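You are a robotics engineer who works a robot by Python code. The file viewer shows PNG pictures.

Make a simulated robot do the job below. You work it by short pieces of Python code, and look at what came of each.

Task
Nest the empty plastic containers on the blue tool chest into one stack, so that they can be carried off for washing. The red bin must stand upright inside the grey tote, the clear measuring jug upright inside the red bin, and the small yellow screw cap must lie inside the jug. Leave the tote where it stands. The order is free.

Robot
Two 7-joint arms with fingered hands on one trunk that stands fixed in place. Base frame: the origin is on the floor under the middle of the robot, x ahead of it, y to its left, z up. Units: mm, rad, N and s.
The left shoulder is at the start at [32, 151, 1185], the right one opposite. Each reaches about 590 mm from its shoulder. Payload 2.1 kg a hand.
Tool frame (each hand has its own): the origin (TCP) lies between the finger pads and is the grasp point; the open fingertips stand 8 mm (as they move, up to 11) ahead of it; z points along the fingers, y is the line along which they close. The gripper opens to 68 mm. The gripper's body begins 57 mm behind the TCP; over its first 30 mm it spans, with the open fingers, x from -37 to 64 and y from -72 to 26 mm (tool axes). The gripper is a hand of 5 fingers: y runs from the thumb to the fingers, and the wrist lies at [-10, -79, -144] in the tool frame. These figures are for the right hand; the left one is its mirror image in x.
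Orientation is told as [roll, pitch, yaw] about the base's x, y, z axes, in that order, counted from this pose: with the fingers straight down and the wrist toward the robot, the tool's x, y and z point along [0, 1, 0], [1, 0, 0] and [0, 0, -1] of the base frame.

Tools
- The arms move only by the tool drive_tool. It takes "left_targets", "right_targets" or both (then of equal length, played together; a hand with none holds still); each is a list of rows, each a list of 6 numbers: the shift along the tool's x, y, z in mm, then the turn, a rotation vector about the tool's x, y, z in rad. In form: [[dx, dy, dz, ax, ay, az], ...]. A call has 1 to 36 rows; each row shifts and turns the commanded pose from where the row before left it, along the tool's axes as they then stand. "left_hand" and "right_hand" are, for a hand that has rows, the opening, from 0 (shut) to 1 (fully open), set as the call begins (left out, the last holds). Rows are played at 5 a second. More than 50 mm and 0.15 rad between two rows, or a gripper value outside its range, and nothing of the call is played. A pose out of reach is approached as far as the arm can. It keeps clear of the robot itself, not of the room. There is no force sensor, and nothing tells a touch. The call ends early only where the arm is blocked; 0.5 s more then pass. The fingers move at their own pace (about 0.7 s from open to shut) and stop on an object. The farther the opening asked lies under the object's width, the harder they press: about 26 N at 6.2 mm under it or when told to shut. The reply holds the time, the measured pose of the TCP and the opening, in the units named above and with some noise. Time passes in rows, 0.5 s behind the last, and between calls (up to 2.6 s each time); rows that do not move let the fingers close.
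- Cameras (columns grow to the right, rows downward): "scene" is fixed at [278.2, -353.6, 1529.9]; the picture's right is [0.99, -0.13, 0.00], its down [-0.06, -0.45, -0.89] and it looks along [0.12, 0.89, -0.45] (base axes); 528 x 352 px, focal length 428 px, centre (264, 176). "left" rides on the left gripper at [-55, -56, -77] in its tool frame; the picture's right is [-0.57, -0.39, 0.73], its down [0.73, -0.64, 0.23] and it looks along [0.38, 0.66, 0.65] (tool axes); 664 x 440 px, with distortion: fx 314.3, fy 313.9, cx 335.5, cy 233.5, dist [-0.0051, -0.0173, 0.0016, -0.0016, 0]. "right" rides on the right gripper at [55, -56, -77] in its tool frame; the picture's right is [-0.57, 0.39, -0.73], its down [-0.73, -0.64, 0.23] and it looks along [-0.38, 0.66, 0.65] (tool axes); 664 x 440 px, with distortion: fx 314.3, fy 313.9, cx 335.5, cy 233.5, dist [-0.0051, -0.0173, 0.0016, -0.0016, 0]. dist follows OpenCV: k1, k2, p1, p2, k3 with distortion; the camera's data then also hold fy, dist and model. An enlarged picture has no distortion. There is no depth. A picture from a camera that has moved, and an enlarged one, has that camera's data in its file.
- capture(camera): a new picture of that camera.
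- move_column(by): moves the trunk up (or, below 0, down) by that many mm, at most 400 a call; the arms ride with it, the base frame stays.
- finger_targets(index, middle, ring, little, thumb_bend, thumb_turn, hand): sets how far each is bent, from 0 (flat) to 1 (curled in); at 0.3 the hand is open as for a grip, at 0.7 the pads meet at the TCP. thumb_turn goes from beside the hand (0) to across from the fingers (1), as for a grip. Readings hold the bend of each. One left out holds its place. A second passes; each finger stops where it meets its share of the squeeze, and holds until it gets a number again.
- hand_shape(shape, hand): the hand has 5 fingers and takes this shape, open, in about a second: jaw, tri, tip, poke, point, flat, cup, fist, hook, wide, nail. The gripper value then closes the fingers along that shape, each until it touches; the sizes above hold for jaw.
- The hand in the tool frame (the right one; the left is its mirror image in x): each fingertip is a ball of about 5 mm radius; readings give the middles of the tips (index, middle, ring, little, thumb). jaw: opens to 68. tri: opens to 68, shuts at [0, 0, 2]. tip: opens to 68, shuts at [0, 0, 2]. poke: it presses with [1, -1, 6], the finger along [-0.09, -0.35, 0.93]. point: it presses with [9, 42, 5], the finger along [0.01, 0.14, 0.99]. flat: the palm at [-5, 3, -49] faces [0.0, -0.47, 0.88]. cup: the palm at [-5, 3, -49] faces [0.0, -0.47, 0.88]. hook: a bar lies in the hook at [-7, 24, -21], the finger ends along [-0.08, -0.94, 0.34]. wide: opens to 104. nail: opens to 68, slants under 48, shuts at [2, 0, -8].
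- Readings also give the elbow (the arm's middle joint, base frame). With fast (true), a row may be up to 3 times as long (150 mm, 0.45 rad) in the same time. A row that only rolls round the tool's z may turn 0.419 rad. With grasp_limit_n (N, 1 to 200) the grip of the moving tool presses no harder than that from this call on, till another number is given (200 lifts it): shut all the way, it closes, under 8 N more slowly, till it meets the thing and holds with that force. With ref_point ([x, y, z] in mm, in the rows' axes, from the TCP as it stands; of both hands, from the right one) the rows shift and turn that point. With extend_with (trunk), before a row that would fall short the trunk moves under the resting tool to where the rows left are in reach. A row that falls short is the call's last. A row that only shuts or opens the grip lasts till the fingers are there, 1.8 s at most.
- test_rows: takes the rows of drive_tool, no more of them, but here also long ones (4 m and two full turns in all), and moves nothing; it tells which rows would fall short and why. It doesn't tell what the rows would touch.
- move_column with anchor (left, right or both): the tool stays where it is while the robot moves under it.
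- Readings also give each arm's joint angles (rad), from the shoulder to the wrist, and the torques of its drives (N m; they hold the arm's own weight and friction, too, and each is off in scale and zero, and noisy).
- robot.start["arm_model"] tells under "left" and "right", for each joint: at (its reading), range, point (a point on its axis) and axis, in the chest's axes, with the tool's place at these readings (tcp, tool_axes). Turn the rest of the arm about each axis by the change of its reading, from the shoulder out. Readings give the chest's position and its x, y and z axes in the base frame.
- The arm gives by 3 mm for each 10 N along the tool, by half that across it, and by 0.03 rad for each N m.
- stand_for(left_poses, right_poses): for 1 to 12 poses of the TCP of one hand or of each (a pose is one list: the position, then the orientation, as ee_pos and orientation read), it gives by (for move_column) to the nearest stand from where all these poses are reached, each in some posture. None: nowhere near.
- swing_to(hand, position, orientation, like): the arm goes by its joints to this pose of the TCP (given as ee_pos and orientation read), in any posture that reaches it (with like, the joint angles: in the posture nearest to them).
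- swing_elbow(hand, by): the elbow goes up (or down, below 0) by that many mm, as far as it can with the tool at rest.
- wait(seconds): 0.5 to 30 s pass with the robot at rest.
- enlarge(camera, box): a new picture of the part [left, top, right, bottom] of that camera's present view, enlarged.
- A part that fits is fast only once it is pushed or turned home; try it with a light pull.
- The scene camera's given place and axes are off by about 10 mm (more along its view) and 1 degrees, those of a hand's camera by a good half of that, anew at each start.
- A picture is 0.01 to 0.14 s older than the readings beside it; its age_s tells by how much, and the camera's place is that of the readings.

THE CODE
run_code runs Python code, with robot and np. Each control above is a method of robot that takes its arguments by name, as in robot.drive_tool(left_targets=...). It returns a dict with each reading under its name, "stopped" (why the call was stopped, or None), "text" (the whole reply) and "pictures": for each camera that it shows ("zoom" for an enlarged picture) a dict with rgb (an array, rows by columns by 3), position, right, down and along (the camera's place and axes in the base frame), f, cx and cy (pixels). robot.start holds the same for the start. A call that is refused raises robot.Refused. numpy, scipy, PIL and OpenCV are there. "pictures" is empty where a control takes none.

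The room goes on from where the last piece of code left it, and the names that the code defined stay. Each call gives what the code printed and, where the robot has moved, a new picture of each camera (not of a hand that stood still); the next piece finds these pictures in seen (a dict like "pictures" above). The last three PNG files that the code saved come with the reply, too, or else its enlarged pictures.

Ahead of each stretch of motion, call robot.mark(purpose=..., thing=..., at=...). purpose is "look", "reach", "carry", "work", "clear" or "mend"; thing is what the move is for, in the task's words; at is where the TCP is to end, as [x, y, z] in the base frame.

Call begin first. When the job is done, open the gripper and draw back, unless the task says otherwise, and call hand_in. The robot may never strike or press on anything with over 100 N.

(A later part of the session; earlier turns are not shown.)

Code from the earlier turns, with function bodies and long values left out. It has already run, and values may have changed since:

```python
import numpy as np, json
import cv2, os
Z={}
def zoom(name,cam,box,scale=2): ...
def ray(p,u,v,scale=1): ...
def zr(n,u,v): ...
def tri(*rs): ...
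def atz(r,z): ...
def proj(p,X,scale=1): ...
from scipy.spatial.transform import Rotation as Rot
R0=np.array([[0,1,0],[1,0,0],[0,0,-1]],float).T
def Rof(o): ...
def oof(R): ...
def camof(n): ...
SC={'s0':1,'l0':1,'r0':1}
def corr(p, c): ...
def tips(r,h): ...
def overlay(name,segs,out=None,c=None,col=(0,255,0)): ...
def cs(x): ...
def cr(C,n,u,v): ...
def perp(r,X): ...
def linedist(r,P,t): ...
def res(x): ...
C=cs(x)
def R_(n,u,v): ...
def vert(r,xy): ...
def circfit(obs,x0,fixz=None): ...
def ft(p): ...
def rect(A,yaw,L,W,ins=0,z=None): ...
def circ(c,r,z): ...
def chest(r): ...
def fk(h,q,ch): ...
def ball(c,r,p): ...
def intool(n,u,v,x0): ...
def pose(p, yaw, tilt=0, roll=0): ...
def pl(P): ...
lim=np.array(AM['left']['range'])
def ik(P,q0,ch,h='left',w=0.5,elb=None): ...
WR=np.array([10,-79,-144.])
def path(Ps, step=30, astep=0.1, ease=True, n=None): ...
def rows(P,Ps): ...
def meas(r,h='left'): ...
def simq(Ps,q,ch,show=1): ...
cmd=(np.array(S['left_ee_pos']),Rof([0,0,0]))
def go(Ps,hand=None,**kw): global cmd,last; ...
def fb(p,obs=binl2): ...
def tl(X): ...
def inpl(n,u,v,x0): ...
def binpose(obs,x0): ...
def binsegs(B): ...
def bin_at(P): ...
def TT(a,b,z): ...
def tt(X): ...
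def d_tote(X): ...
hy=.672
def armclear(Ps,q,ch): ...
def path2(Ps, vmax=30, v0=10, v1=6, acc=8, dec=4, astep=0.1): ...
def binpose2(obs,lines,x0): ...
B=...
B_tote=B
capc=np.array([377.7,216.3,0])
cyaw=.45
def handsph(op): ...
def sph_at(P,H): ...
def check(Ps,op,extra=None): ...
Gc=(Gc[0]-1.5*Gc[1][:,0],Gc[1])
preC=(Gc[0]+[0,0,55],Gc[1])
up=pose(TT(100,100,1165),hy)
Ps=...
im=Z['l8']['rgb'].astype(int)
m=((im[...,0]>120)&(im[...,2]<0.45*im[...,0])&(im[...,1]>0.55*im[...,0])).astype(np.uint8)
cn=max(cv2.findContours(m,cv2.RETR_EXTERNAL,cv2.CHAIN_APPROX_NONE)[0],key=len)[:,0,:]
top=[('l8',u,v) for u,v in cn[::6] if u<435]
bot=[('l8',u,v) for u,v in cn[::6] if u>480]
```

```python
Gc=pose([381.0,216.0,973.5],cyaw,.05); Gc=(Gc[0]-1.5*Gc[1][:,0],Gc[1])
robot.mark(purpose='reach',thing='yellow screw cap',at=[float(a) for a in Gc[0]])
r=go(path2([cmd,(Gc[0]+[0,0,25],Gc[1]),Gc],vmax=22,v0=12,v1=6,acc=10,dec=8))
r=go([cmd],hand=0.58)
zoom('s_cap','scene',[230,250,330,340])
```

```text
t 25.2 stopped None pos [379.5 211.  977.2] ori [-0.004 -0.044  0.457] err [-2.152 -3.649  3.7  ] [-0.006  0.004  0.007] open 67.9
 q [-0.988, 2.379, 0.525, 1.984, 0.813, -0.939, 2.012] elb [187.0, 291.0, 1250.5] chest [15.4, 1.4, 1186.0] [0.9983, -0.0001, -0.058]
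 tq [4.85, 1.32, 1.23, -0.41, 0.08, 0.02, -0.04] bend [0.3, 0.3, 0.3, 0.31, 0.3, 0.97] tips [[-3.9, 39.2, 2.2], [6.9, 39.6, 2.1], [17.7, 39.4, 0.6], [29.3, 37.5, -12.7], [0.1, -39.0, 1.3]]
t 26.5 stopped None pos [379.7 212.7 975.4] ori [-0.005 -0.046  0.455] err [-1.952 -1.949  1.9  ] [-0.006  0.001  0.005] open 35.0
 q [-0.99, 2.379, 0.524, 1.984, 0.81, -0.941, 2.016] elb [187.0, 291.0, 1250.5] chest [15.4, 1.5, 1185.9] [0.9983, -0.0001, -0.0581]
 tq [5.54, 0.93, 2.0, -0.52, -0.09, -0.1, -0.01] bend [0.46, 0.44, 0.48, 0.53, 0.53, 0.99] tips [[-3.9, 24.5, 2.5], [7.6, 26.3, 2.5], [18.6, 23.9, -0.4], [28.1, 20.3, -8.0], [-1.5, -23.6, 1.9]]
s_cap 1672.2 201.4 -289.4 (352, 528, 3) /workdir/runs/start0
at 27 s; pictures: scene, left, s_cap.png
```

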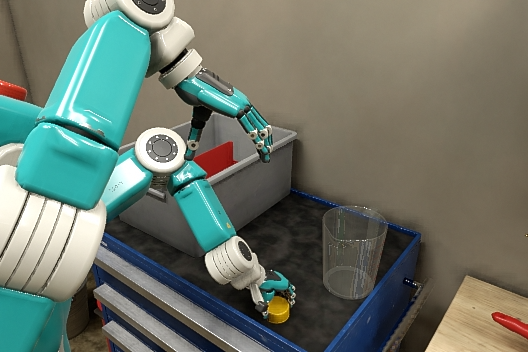

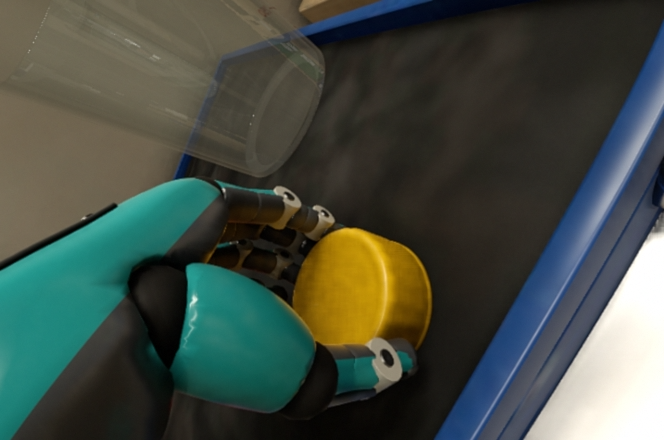

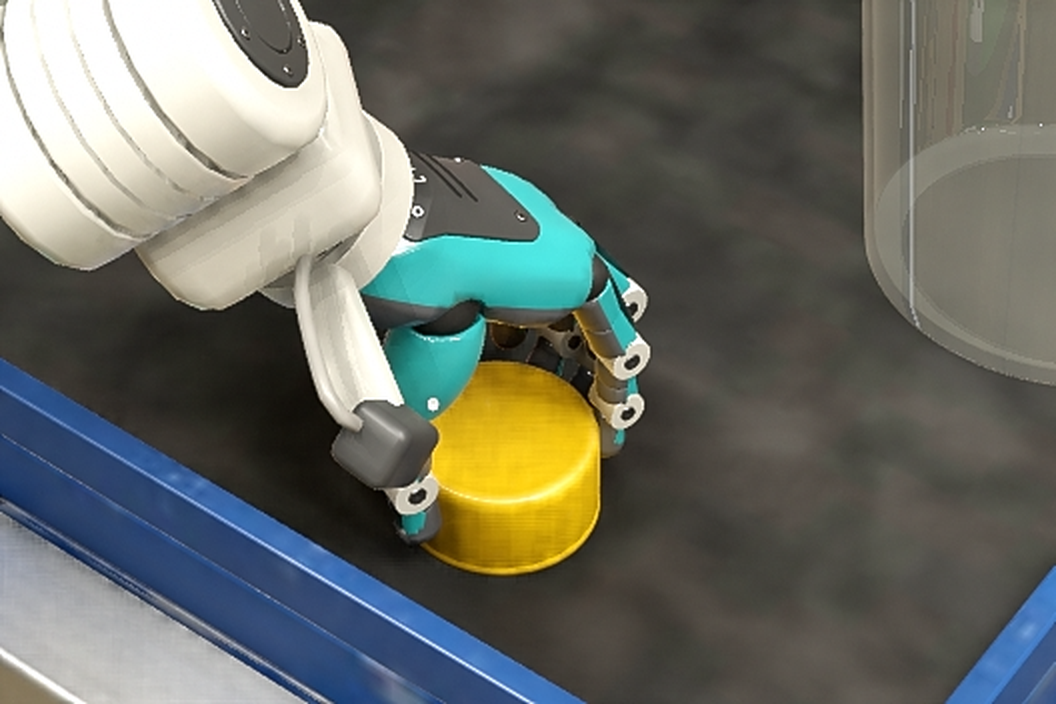

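```python
Z['l9']=seen['left'];SC['l9']=1
pm,Rm=meas(last)
cfit=circfit([('s_cap',500,361),('s_cap',560,377),('s_cap',597,420),('l9',300,270),('l9',294,295),('l9',320,239),('l9',345,228)],[380,214,23,981]); print(cfit)
cb_=circfit([('s_cap',500,575),('s_cap',450,563),('s_cap',560,559),('s_cap',599,510),('l9',431,295),('l9',426,270),('l9',410,249),('l9',428,325)],[380,214,23,961]); print(cb_)
print('cap top in tool',Rm.T@(np.r_[cfit[0][:2],cfit[0][3]]-pm),'bottom',Rm.T@(np.r_[cb_[0][:2],cb_[0][3]]-pm))
JC=np.array([537.,283.5])
def d_jug(X,JC=JC,z0=960):
    X=np.atleast_2d(X); r=np.linalg.norm(X[:,:2]-JC,axis=1); z=X[:,2]
    a=np.array([49.6,z0]); b=np.array([57.6,z0+143]); q=np.stack([r,z],1)
    t=np.clip((q-a)@(b-a)/((b-a)@(b-a)),0,1)
    return np.linalg.norm(q-(a+t[:,None]*(b-a)),axis=1)-1.2
from scipy.optimize import minimize
H=handsph(32); sh=fk('left',np.array(last['left_joint angles']),chest(last))[2][1]; print(sh)
def mk(x): return pose([x[0],x[1],x[2]],x[3]/100,x[4]/100,x[5]/100)
def cons(x,Rmax,mar):
    P=mk(x); X=sph_at(P,H); w=P[0]+P[1]@WR
    r=np.linalg.norm(X[:,:2]-JC,axis=1); d=d_jug(X)
    inside=(H[:,2]>-60)&(H[:,0]>-20)
    d=np.where(inside&(r>57)&(X[:,2]<1103),-d,d)
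    return np.r_[d-H[:,3]-mar,Rmax-np.linalg.norm(w-sh)]
for Rmax in [400,408,415]:
  best=None
  for s in range(12):
    rng=np.random.default_rng(s)
    x0=np.array([535,283,1085,rng.uniform(-30,70),rng.uniform(15,45),rng.uniform(-40,40)])
    o=minimize(lambda x:x[2],x0,constraints={'type':'ineq','fun':cons,'args':(Rmax,5)},method='SLSQP',bounds=[(510,560),(260,310),(1000,1120),(-60,90),(-20,60),(-50,50)])
    if cons(o.x,Rmax,5).min()>-.2 and (best is None or o.x[2]<best[2]): best=o.x
  c=cons(best,Rmax,5); print(Rmax,best,H[np.argsort(c[:-1])[:4],:3].tolist(),np.sort(c[:-1])[:4])
```

```text
(array([377.794, 212.663,  24.039, 983.643]), array([-0.4, -0.3,  0.4,  0.1,  0.7, -0.4, -0. ]))
(array([379.638, 212.7  ,  22.251, 963.239]), array([-0.5, -0.7,  0.4,  0.2,  0.5, -0.2, -0.6,  0.8]))
cap top in tool [ 0.763 -1.347 -8.317] bottom [ 0.088 -0.615 12.145]
[  32.066  149.699 1185.09 ]
400 [ 529.837  283.716 1058.696   24.326   27.79     9.612] [[0.0, -20.0, -45.0], [4.0, -26.0, -70.0], [20.0, -24.0, -68.0], [0.0, -18.0, -58.0]] [-0.    -0.    -0.     0.286]
408 [ 539.266  283.997 1051.948   22.822   29.031    9.364] [[4.0, -26.0, -70.0], [5.104539452961079, -45.932858128960085, -78.73624905087591], [20.0, -24.0, -68.0], [14.895460547038912, -45.932858128960085, -78.73624905087591]] [-0.    -0.    -0.     1.085]
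415 [ 533.734  282.406 1045.872   22.175   18.367    9.469] [[5.104539452961079, -45.932858128960085, -78.73624905087591], [4.0, -26.0, -70.0], [20.0, -24.0, -68.0], [14.895460547038912, -45.932858128960085, -78.73624905087591]] [-0.    -0.    -0.     1.036]
at 27 s; pictures: none, as the robot has not moved
```

```python
Pin=pose([538,283.8,1053],.23,.27,.09)
Pab=(Pin[0]+[-4,-1,72],Pin[1])
Ps=path2([cmd,(cmd[0]+[0,0,45],cmd[1]),pose([410,232,1112],.36,.16,.04),pose([470,258,1143],.27,.24,.08),pose([522,279,1139],.23,.27,.09),Pab],vmax=36,v0=8,v1=8,acc=10,dec=8)
Ps2=path2([Pab,(Pin[0]+[-1,0,30],Pin[1]),Pin],vmax=20,v0=10,v1=6,acc=8,dec=6)
check(Ps+Ps2,27,d_jug)
print(robot.test_rows(left_targets=rows(cmd,Ps+Ps2))['text'])
H=handsph(25); pc=corr(Z['s_cap'],C['scene'])
overlay('s_cap',[ball(c,r_,pc) for c,r_ in zip(sph_at(meas(last),H),H[:,3])],c=C['scene'])
```

```text
[382. 215. 981.] err 0.0 fore 136 hand-tote 162 80.8 elb [ 186.  292. 1252.] 277 [-1.   2.4  0.5  2.   0.8 -0.9  2. ]
[382. 215. 998.] err 0.0 fore 142 hand-tote 161 79.8 elb [ 180.  294. 1262.] 274 [-0.9  2.4  0.5  2.   0.9 -0.9  1.9]
[ 382.  215. 1025.] err 0.0 fore 153 hand-tote 163 78.2 elb [ 169.  296. 1275.] 271 [-0.8  2.4  0.5  2.   1.  -0.9  1.8]
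[ 387.  218. 1058.] err 0.0 fore 165 hand-tote 165 71.1 elb [ 158.  297. 1289.] 272 [-0.7  2.3  0.5  2.   1.1 -1.   1.7]
[ 397.  225. 1089.] err 0.0 fore 176 hand-tote 169 57.4 elb [ 149.  298. 1298.] 280 [-0.6  2.3  0.5  1.9  1.2 -1.   1.6]
[ 414.  234. 1117.] err 0.0 fore 183 hand-tote 177 43.5 elb [ 146.  296. 1303.] 296 [-0.6  2.3  0.5  1.8  1.2 -0.9  1.4]
[ 440.  246. 1135.] err 0.0 fore 186 hand-tote 188 33.1 elb [ 154.  289. 1303.] 321 [-0.6  2.4  0.6  1.7  1.3 -0.9  1.2]
[ 471.  258. 1143.] err 0.0 fore 183 hand-tote 195 38.3 elb [ 170.  280. 1296.] 350 [-0.7  2.4  0.6  1.4  1.4 -0.8  1.1]
[ 498.  270. 1142.] err 0.0 fore 176 hand-tote 201 23.7 elb [ 189.  270. 1282.] 375 [-0.9  2.5  0.7  1.2  1.5 -0.7  0.9]
[ 519.  278. 1140.] err 0.0 fore 171 hand-tote 206 22.9 elb [ 205.  259. 1266.] 396 [-1.   2.5  0.8  1.   1.6 -0.7  0.7]
[ 530.  282. 1131.] err 0.1 fore 159 hand-tote 207 23.8 elb [ 216.  255. 1245.] 405 [-1.1  2.5  1.   0.8  1.5 -0.7  0.6]
[ 534.  283. 1125.] err 3.1 fore 158 hand-tote 207 24.1 elb [ 216.  255. 1243.] 405 [-1.1  2.5  0.9  0.8  1.5 -0.7  0.6]
[ 535.  283. 1116.] err 4.0 fore 156 hand-tote 204 21.0 elb [ 216.  256. 1242.] 404 [-1.1  2.5  0.9  0.8  1.5 -0.7  0.6]
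[ 536.  284. 1101.] err 6.1 fore 153 hand-tote 199 16.9 elb [ 216.  257. 1241.] 401 [-1.1  2.5  0.8  0.9  1.5 -0.6  0.7]
[ 537.  284. 1084.] err 9.2 fore 149 hand-tote 195 14.4 elb [ 216.  258. 1239.] 398 [-1.1  2.5  0.7  0.9  1.5 -0.5  0.8]
[ 538.  284. 1068.] err 12.8 fore 146 hand-tote 192 13.2 elb [ 215.  259. 1238.] 395 [-1.1  2.5  0.7  1.   1.4 -0.5  0.9]
[ 538.  284. 1058.] err 15.7 fore 144 hand-tote 190 9.2 elb [ 215.  260. 1237.] 392 [-1.1  2.5  0.6  1.   1.4 -0.4  1. ]
[ 538.  284. 1053.] err 17.2 fore 143 hand-tote 190 5.9 elb [ 215.  260. 1236.] 391 [-1.1  2.5  0.6  1.   1.4 -0.4  1. ]
left hand would fall short: row 16, 18 (row 16: joint 1, 2 at its end (1 is at the shoulder); short by 15.0 mm and 0.0 rad; another posture of the arm reaches the last pose; with extend_with the robot looks for a place from which the rows are in reach)
left fingertips at the last pose, as now bent (base frame): [[561.0, 284.0, 1057.0], [560.0, 296.0, 1059.0], [554.0, 305.0, 1062.0], [546.0, 313.0, 1069.0], [514.0, 276.0, 1046.0]]
at 27 s; pictures: scene, s_cap_o.png
```

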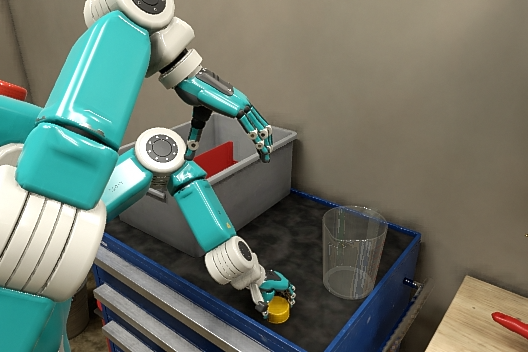

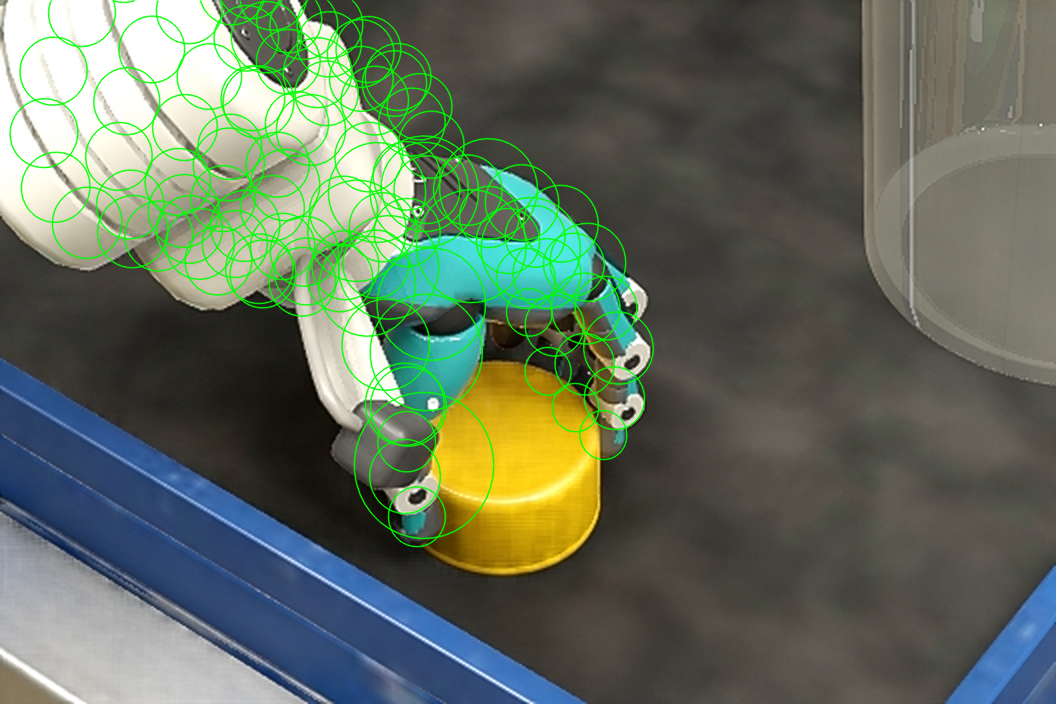

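```python
_hs=handsph
def handsph(op):
    return np.vstack([_hs(op),[[-12,-70,-88,8],[10,-72,-88,8],[32,-70,-88,8],[-58,-62,-83,12]]])
H=handsph(31); chN=chest(last); qN=np.array(last['left_joint angles'])
def consq(q,ch,mar):
    p,R,pts=fk('left',q,ch); P=(p+off,R); X=sph_at(P,H)
    r=np.linalg.norm(X[:,:2]-JC,axis=1); d=d_jug(X)
    inside=(H[:,2]>-60)&(H[:,0]>-20)
    d=np.where(inside&(r>57)&(X[:,2]<1103),-d,d)
    return np.r_[d-H[:,3]-mar, 35-np.linalg.norm(P[0][:2]-JC),100*(-R[2,2]-np.cos(.55))]
off=meas(last)[0]-fk('left',qN,chN)[0]; print('fk offset',off)
lo=lim[:,0]+.04; hi=lim[:,1]-.04; lo[3]=.45
for by in [0,-40,-80,40]:
    ch=(chN[0]+[0,0,by],chN[1]); best=None
    for s in range(6):
        rng=np.random.default_rng(s)
        qs,_=ik(pose([525,283,1085],rng.uniform(-.3,.5),.4,rng.uniform(-.3,.3)),np.array([-1,2.5,.8,1.0,1.5,-.7,.7]),ch)
        o=minimize(lambda q:fk('left',q/100,ch)[0][2],np.clip(qs,lo,hi)*100,constraints={'type':'ineq','fun':lambda q:consq(q/100,ch,5)},method='SLSQP',bounds=list(zip(lo*100,hi*100)))
        if consq(o.x/100,ch,5).min()>-.3 and (best is None or o.fun<best.fun): best=o
    if best is None: print(by,None); continue
    q=best.x/100; p,R,pts=fk('left',q,ch); E=Rot.from_matrix(R@R0.T).as_euler('ZYX')
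    print(by,p+off,'yaw,-tilt,roll',E,'q',q,'wr',np.linalg.norm(pts[5]-pts[1]))
for g_ in [[1.5,.5,-1.5,.8,1.5,-.7,.5],[1.7,.5,-2.2,.8,1.5,-.7,.5],[1.2,.4,-.8,.8,0.5,-.9,.2]]:
    q,e=ik(Pin,np.array(g_),chN); print(q,e,fk('left',q,chN)[2][3])
```

```text
fk offset [ 3.695  3.014 -1.383]
0 [ 533.222  287.665 1064.492] yaw,-tilt,roll [ 0.077 -0.379  0.073] q [-1.112  2.526  0.524  1.019  1.414 -0.208  0.935] wr 391.5968335165828
-40 [ 528.612  284.741 1056.557] yaw,-tilt,roll [ 0.036 -0.238  0.099] q [-1.112  2.526  0.746  0.859  1.923 -0.521  0.238] wr 403.10740427260515
-80 [ 541.678  283.741 1054.874] yaw,-tilt,roll [ 0.038 -0.338  0.092] q [-1.112  2.526  0.891  0.789  1.836 -0.547  0.224] wr 407.4051908651738
40 [ 529.069  283.33  1088.22 ] yaw,-tilt,roll [ 0.601 -0.288 -0.436] q [-1.112  2.526  0.434  1.105  0.908 -0.212  2.095] wr 384.3365334283091
[ 1.63   0.625 -1.68   0.764  1.086 -0.715  0.627] 0.002512896317953352 [ 224.029  256.997 1183.19 ]
[ 1.803  0.571 -2.177  0.765  1.41  -0.559  0.714] 0.0020793555477405658 [ 226.614  250.271 1205.219]
[ 1.303  0.514 -0.703  0.764  0.503 -0.946  0.323] 0.0002695023193994809 [ 226.273  242.775 1140.537]
at 27 s; pictures: none, as the robot has not moved
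```

```python
Pin=pose([533,287,1065],.08,.38,.07)
Pab=(Pin[0]+[-2,-1,66],Pin[1])
Ps=path2([cmd,(cmd[0]+[0,0,45],cmd[1]),pose([410,234,1112],.30,.2,.03),pose([468,262,1143],.16,.32,.06),pose([518,282,1142],.08,.38,.07),Pab],vmax=36,v0=8,v1=8,acc=10,dec=8)
Ps2=path2([Pab,(Pin[0]+[-1,0,30],Pin[1]),Pin],vmax=20,v0=10,v1=6,acc=8,dec=6)
check(Ps+Ps2,27,d_jug)
print(robot.test_rows(left_targets=rows(cmd,Ps+Ps2))['text'])
```

```text
[382. 215. 981.] err 0.0 fore 136 hand-tote 162 80.8 elb [ 186.  292. 1252.] 277 [-1.   2.4  0.5  2.   0.8 -0.9  2. ]
[382. 215. 998.] err 0.0 fore 142 hand-tote 161 79.9 elb [ 180.  294. 1262.] 274 [-0.9  2.4  0.5  2.   0.9 -0.9  1.9]
[ 382.  215. 1024.] err 0.0 fore 153 hand-tote 163 78.3 elb [ 170.  296. 1275.] 271 [-0.8  2.4  0.5  2.   1.  -0.9  1.8]
[ 386.  218. 1056.] err 0.0 fore 164 hand-tote 163 71.4 elb [ 157.  299. 1288.] 271 [-0.7  2.3  0.5  2.   1.1 -0.9  1.7]
[ 396.  225. 1088.] err 0.0 fore 171 hand-tote 161 57.9 elb [ 145.  302. 1296.] 276 [-0.6  2.3  0.5  2.   1.1 -0.9  1.6]
[ 412.  235. 1115.] err 0.0 fore 175 hand-tote 159 44.1 elb [ 138.  304. 1300.] 288 [-0.6  2.3  0.5  1.9  1.2 -0.9  1.4]
[ 437.  248. 1134.] err 0.0 fore 175 hand-tote 164 34.7 elb [ 142.  302. 1299.] 310 [-0.6  2.3  0.5  1.7  1.2 -0.8  1.3]
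[ 466.  261. 1143.] err 0.0 fore 170 hand-tote 171 39.4 elb [ 155.  296. 1294.] 336 [-0.7  2.3  0.6  1.5  1.3 -0.6  1.1]
[ 493.  273. 1143.] err 0.0 fore 162 hand-tote 173 23.1 elb [ 171.  290. 1282.] 360 [-0.8  2.4  0.6  1.3  1.4 -0.5  0.9]
[ 514.  281. 1142.] err 0.1 fore 155 hand-tote 177 21.5 elb [ 186.  283. 1269.] 380 [-0.9  2.4  0.7  1.1  1.5 -0.5  0.7]
[ 526.  285. 1136.] err 0.0 fore 151 hand-tote 180 23.5 elb [ 197.  276. 1258.] 392 [-1.   2.4  0.8  1.   1.6 -0.5  0.5]
[ 531.  286. 1131.] err 0.0 fore 148 hand-tote 180 24.0 elb [ 202.  273. 1252.] 396 [-1.   2.5  0.8  1.   1.7 -0.5  0.5]
[ 531.  286. 1123.] err 0.0 fore 145 hand-tote 177 20.3 elb [ 202.  273. 1249.] 396 [-1.1  2.5  0.8  1.   1.6 -0.4  0.5]
[ 532.  287. 1109.] err 0.0 fore 140 hand-tote 172 13.3 elb [ 204.  273. 1244.] 395 [-1.1  2.5  0.7  1.   1.6 -0.4  0.6]
[ 532.  287. 1093.] err 0.0 fore 135 hand-tote 168 10.3 elb [ 206.  273. 1239.] 395 [-1.1  2.5  0.7  1.   1.6 -0.3  0.6]
[ 533.  287. 1079.] err 0.0 fore 134 hand-tote 165 7.2 elb [ 209.  270. 1235.] 395 [-1.1  2.5  0.7  1.   1.5 -0.3  0.7]
[ 533.  287. 1070.] err 0.0 fore 135 hand-tote 163 4.8 elb [ 213.  265. 1235.] 395 [-1.1  2.5  0.6  1.   1.5 -0.2  0.8]
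[ 533.  287. 1065.] err 0.0 fore 136 hand-tote 163 4.7 elb [ 214.  262. 1235.] 396 [-1.1  2.5  0.5  1.   1.6 -0.2  0.8]
every row is in reach
left fingertips at the last pose, as now bent (base frame): [[556.0, 284.0, 1072.0], [556.0, 296.0, 1074.0], [551.0, 305.0, 1076.0], [544.0, 314.0, 1083.0], [510.0, 283.0, 1055.0]]
at 27 s; pictures: scene
```

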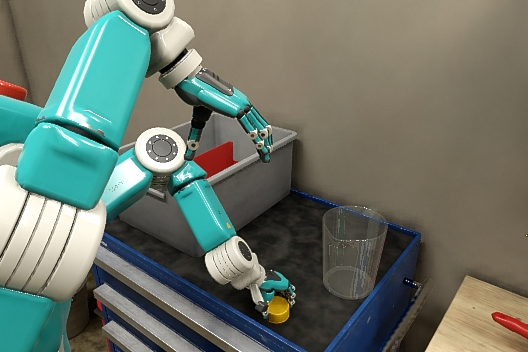

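```python
robot.mark(purpose='carry',thing='yellow screw cap',at=[float(a) for a in Pin[0]])
r=go(Ps)
Z['l10']=robot.capture(camera='left')['pictures']['left'];SC['l10']=1
overlay('l10',[circ(JC,58.6,1103),circ(JC,50.6,960)],c=C['left'])
zoom('s_j1','scene',[270,140,420,310])
```

```text
t 30.2 stopped None pos [ 528.7  282.3 1132.6] ori [ 0.062 -0.38   0.084] err [-2.3 -3.7  1.6] [-0.007 -0.001  0.001] open 40.5
 q [-0.962, 2.461, 0.688, 1.061, 1.613, -0.429, 0.613] elb [195.0, 277.3, 1262.7] chest [15.7, 1.6, 1185.9] [0.9983, -0.0001, -0.0584]
 tq [6.22, 1.2, 2.04, -1.62, 0.09, 0.18, -0.04] bend [0.47, 0.45, 0.48, 0.54, 0.46, 0.99] tips [[-3.7, 23.8, 2.1], [8.0, 26.4, 3.4], [18.5, 23.1, 0.1], [28.1, 20.3, -8.0], [0.0, -26.0, 2.2]]
s_j1 885.3 96.3 74.5 (352, 528, 3) /workdir/runs/start0
at 30 s; pictures: scene, left, l10_o.png, s_j1.png
```

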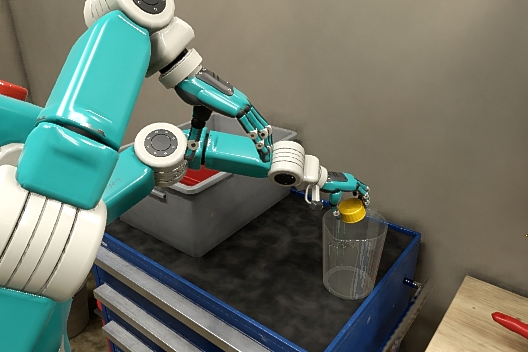

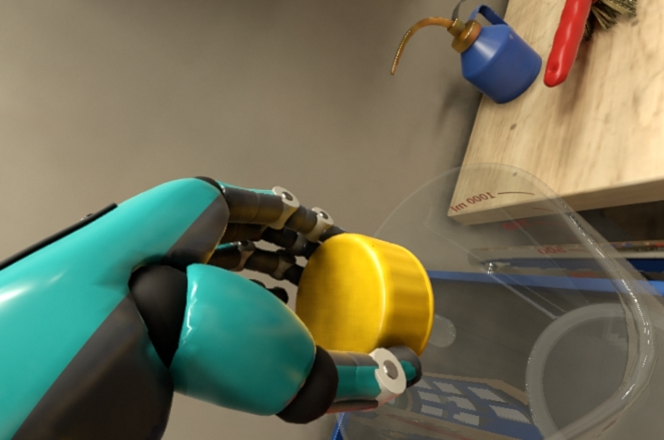

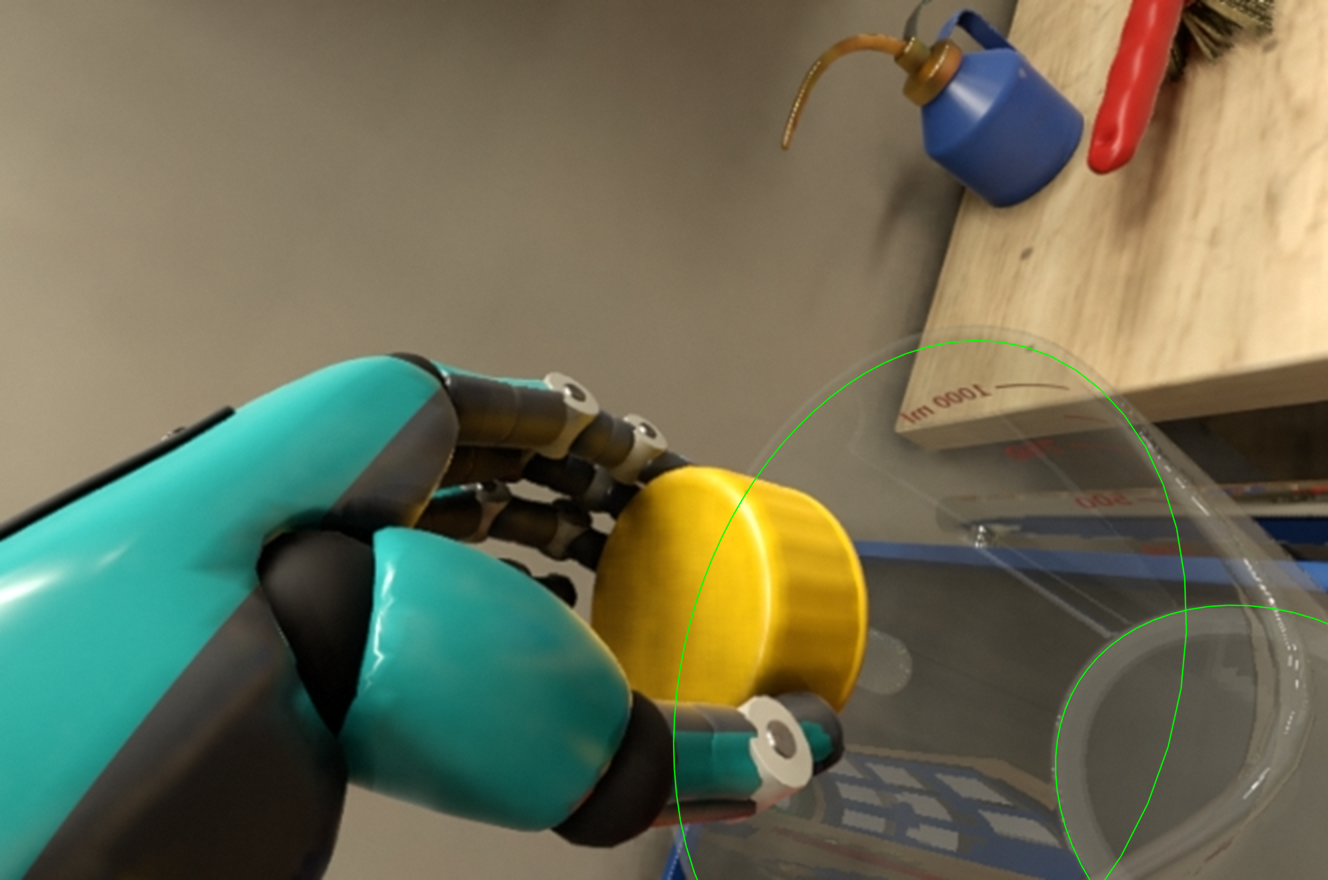

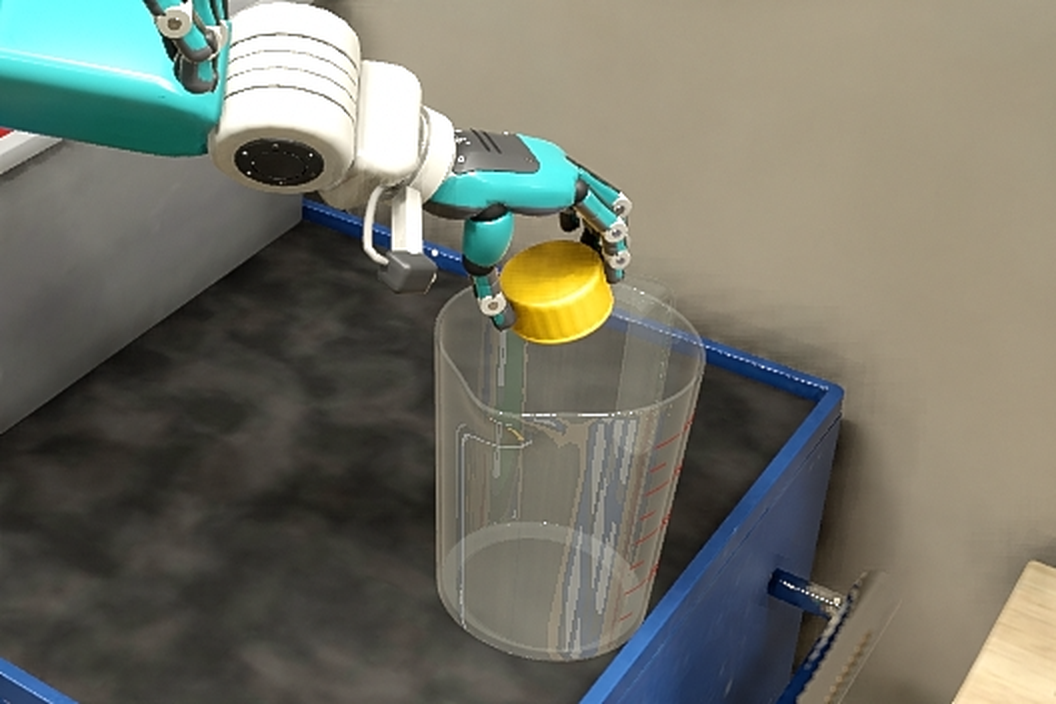

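```python
r=go(Ps2)
zoom('s_j2','scene',[270,150,420,310])
```

```text
t 31.9 stopped None pos [ 531.8  285.5 1066.2] ori [ 0.062 -0.378  0.084] err [-1.2 -1.5  1.2] [-0.008  0.001  0.001] open 40.3
 q [-1.112, 2.487, 0.597, 1.058, 1.307, -0.257, 0.986] elb [207.8, 273.2, 1235.9] chest [17.9, 2.0, 1186.2] [0.9983, -0.0001, -0.0585]
 tq [7.1, 1.24, 1.6, -1.56, 0.08, 0.14, -0.04] bend [0.47, 0.44, 0.48, 0.54, 0.48, 0.99] tips [[-4.3, 25.9, 2.4], [8.0, 26.4, 3.4], [18.2, 24.3, -0.4], [28.1, 20.3, -8.0], [-1.3, -26.0, 2.6]]
s_j2 940.6 85.8 57.2 (352, 528, 3) /workdir/runs/start0
at 32 s; pictures: scene, left, s_j2.png
```

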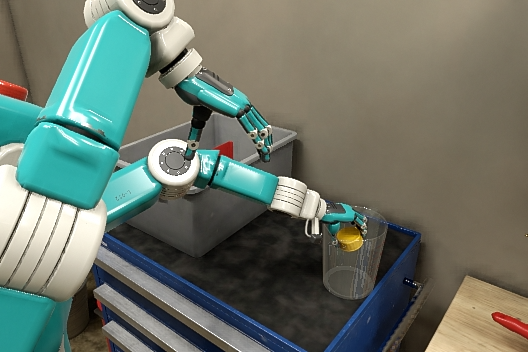

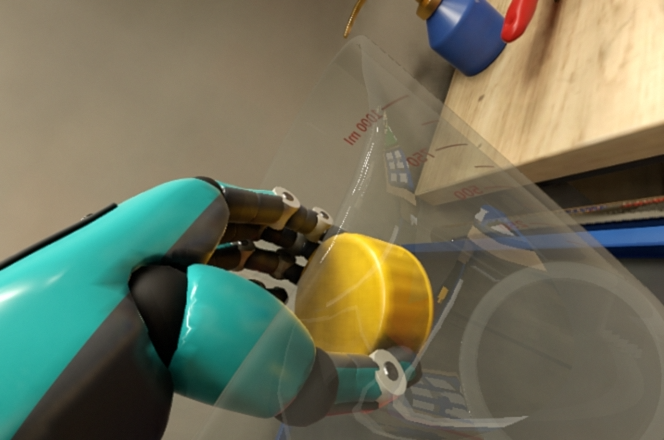

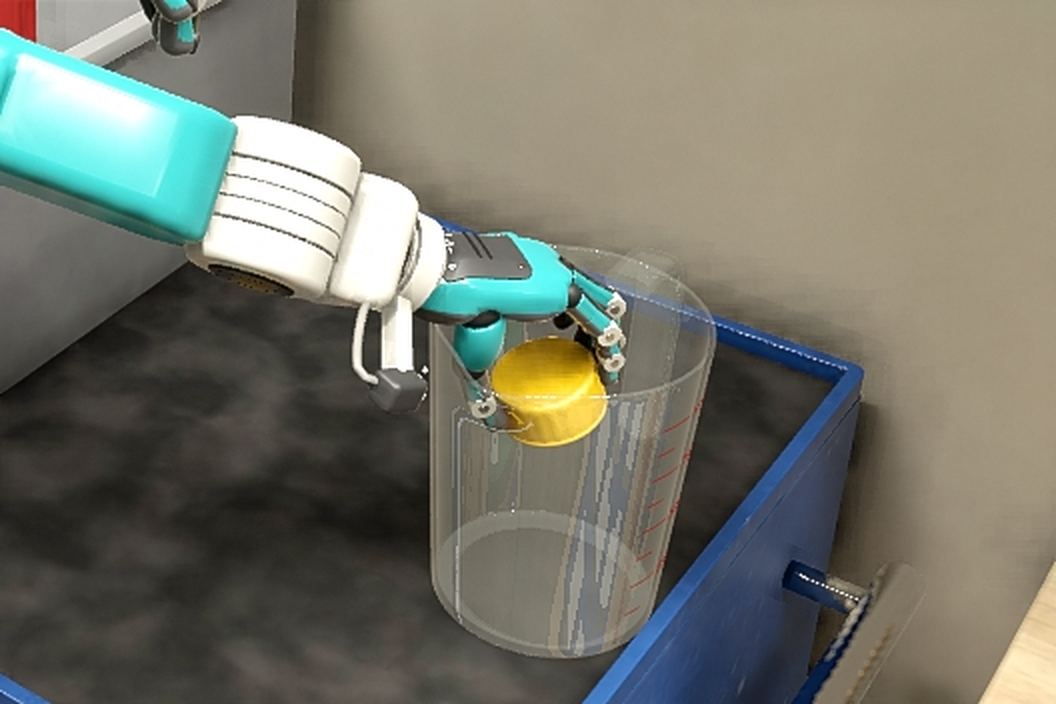

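```python
robot.mark(purpose='clear',thing='yellow screw cap',at=[float(a) for a in Pin[0]])
r=go([cmd],hand=0.8)
zoom('s_j3','scene',[270,150,420,310])
Z['l11']=robot.capture(camera='left')['pictures']['left'];SC['l11']=1
overlay('l11',[circ(JC,58.6,1103),circ(JC,50.6,960)],c=C['left'])
```

```text
t 33.0 stopped None pos [ 531.8  285.5 1066.5] ori [ 0.062 -0.378  0.084] err [-1.2 -1.5  1.5] [-0.008  0.001  0.001] open 55.2
 q [-1.11, 2.487, 0.597, 1.058, 1.309, -0.257, 0.984] elb [207.8, 273.2, 1235.9] chest [17.9, 1.9, 1186.2] [0.9983, -0.0001, -0.0585]
 tq [6.91, 0.84, 1.66, -1.33, 0.02, 0.14, 0.0] bend [0.38, 0.37, 0.38, 0.39, 0.38, 0.98] tips [[-4.0, 32.3, 3.3], [8.0, 32.1, 2.9], [18.0, 33.0, 0.7], [28.9, 32.4, -10.7], [0.4, -33.8, 2.4]]
s_j3 940.6 85.8 57.2 (352, 528, 3) /workdir/runs/start0
at 33 s; pictures: scene, left, s_j3.png, l11_o.png
```

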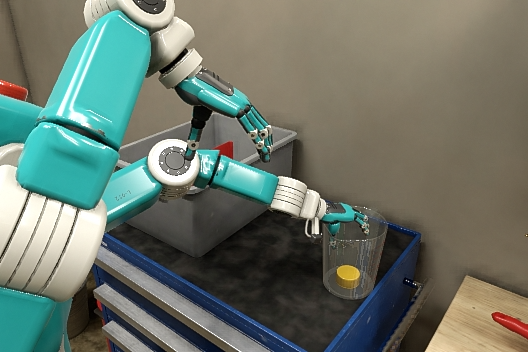

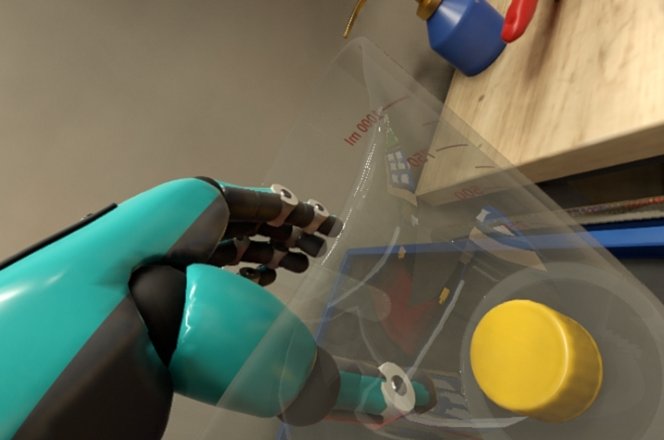

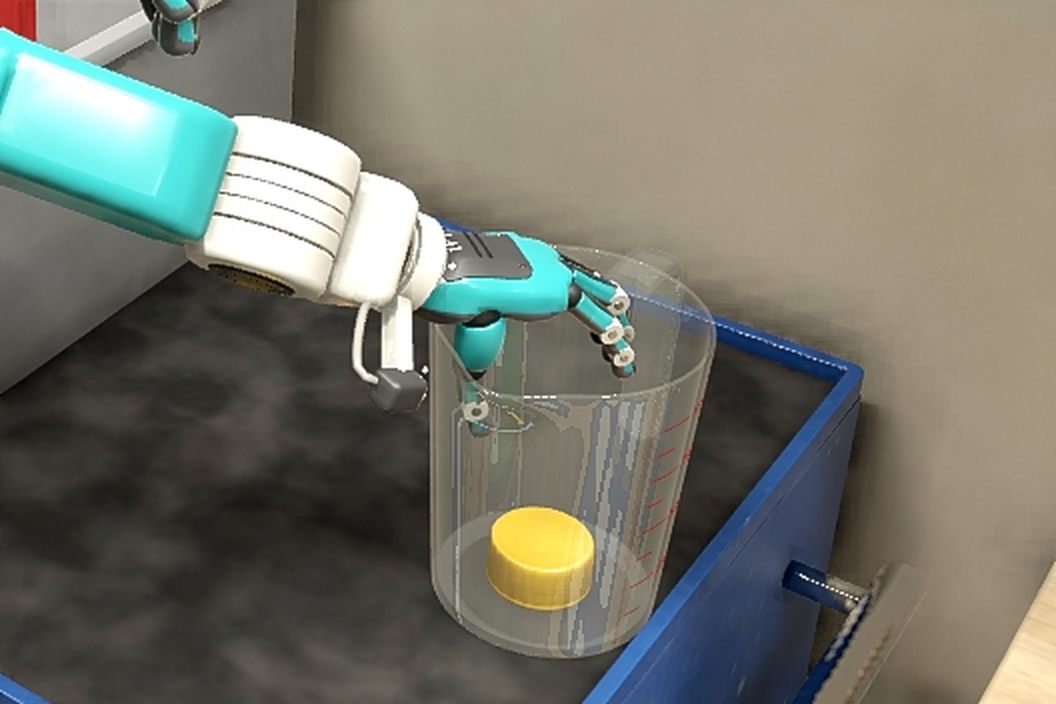

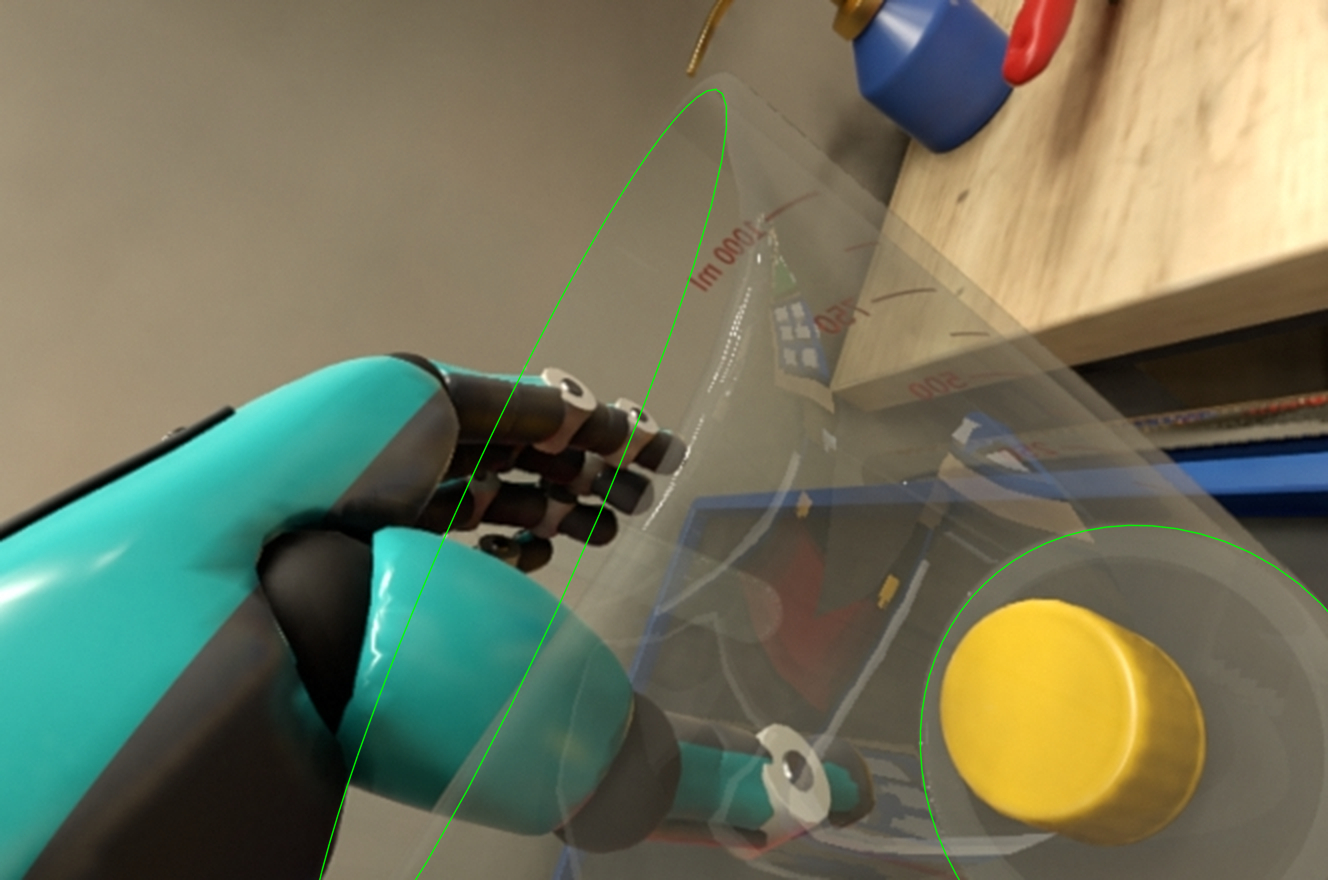

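```python
zoom('s_t3','scene',[140,110,310,220])
o2=lambda k,u,v:(k,'l7',(u+.5)/2-.5,(v+.5)/2-.5)
l2=lambda k,u,v:(k,'l7',(u+.5)/2-.5,(v+.5)/2-.5)
obs=[o2('D',644,203),o2('A',1124,412),o2('Ab',1197,519),o2('ifr',803,300),o2('ifl',688,483),('C','s_c2',640,265)]
lines=[l2('R',800,253),l2('R',1000,346),l2('N',1050,510),l2('N',900,692),l2('L',600,582),l2('L',660,690)]
B_tote=binpose2(obs,lines,[280,490,1088,0,0,.8])
# handle
print('handle low end',tri(R_('l_jug',415,660),R_('r_jug',522,75))[0]-np.r_[JC,0],'handle top',tri(R_('l_jug',240,520),R_('s_jug',622,100))[0]-np.r_[JC,0])
JC=np.array([537.3,283.0])
hy0=0.0; tj=.22
xh=np.array([-np.sin(hy0),np.cos(hy0),0]); yh=np.array([np.cos(hy0),np.sin(hy0),0])
Gj=pose(np.r_[JC,1066]-9*xh-54.7*yh+[1.2,1.5,-1.2],hy0,tj)
print(Gj[0])
out=(cmd[0]+[-3,-1,62],cmd[1])
PsA=path2([cmd,(cmd[0]+[-1,0,32],cmd[1]),pose([522,284,1128],.07,.36,.05),pose([497,278,1132],.02,.26,.01),(Gj[0]+[0,0,42],Gj[1]),Gj],vmax=22,v0=10,v1=6,acc=8,dec=6)
check(PsA,27,lambda X:d_jug(X,JC))
print(robot.test_rows(left_targets=rows(cmd,PsA))['text'])
```

```text
s_t3 1327.9 385.1 210.2 (352, 528, 3) /workdir/runs/start0
pose [ 277.244  488.638 1086.172    0.013    0.006    0.811] res [1.1 0.5 0.9 1.8 2.  2.8 0.9 0.1 0.2 0.7 0.8 0.2]
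nr [[  97.533   35.046 1086.172]]
nl [[  96.87   183.032 1088.138]]
fl [[ 328.863  184.089 1086.73 ]]
fr [[ 329.526   36.104 1084.764]]
handle low end [ 70.318  69.685 988.933] handle top [  61.604   62.811 1086.111]
[ 483.8  275.5 1064.8]
[ 533.  287. 1074.] err 0.1 fore 132 hand-tote 164 5.4 elb [ 211.  271. 1235.] 393 [-1.1  2.5  0.6  1.   1.5 -0.3  0.8]
[ 532.  287. 1090.] err 0.0 fore 136 hand-tote 167 8.9 elb [ 208.  273. 1241.] 392 [-1.1  2.5  0.7  1.   1.5 -0.3  0.7]
[ 530.  286. 1110.] err 0.0 fore 142 hand-tote 171 11.7 elb [ 203.  276. 1249.] 391 [-1.   2.5  0.7  1.   1.6 -0.4  0.6]
[ 523.  284. 1127.] err 0.0 fore 146 hand-tote 173 15.0 elb [ 196.  281. 1257.] 388 [-1.   2.4  0.7  1.1  1.6 -0.4  0.5]
[ 510.  281. 1131.] err 0.0 fore 145 hand-tote 170 10.7 elb [ 187.  289. 1260.] 383 [-1.   2.4  0.8  1.1  1.7 -0.5  0.4]
[ 496.  278. 1132.] err 0.0 fore 144 hand-tote 167 14.4 elb [ 180.  296. 1262.] 379 [-0.9  2.3  0.8  1.2  1.8 -0.6  0.3]
[ 486.  276. 1116.] err 0.0 fore 136 hand-tote 156 13.2 elb [ 175.  303. 1259.] 371 [-0.9  2.3  0.8  1.2  1.8 -0.6  0.4]
[ 484.  276. 1097.] err 0.0 fore 128 hand-tote 147 15.2 elb [ 176.  304. 1253.] 368 [-0.9  2.3  0.7  1.3  1.7 -0.5  0.4]
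[ 484.  276. 1081.] err 0.0 fore 121 hand-tote 142 11.9 elb [ 178.  305. 1249.] 367 [-1.   2.3  0.7  1.3  1.7 -0.5  0.5]
[ 484.  276. 1070.] err 0.0 fore 116 hand-tote 139 5.8 elb [ 179.  304. 1245.] 367 [-1.   2.3  0.7  1.3  1.6 -0.4  0.5]
[ 484.  276. 1065.] err 0.0 fore 114 hand-tote 138 2.5 elb [ 180.  304. 1243.] 366 [-1.   2.3  0.7  1.3  1.6 -0.4  0.5]
every row is in reach
left fingertips at the last pose, as now bent (base frame): [[514.0, 270.0, 1070.0], [514.0, 282.0, 1070.0], [513.0, 292.0, 1072.0], [511.0, 302.0, 1083.0], [450.0, 274.0, 1057.0]]
at 33 s; pictures: scene, s_t3.png
```

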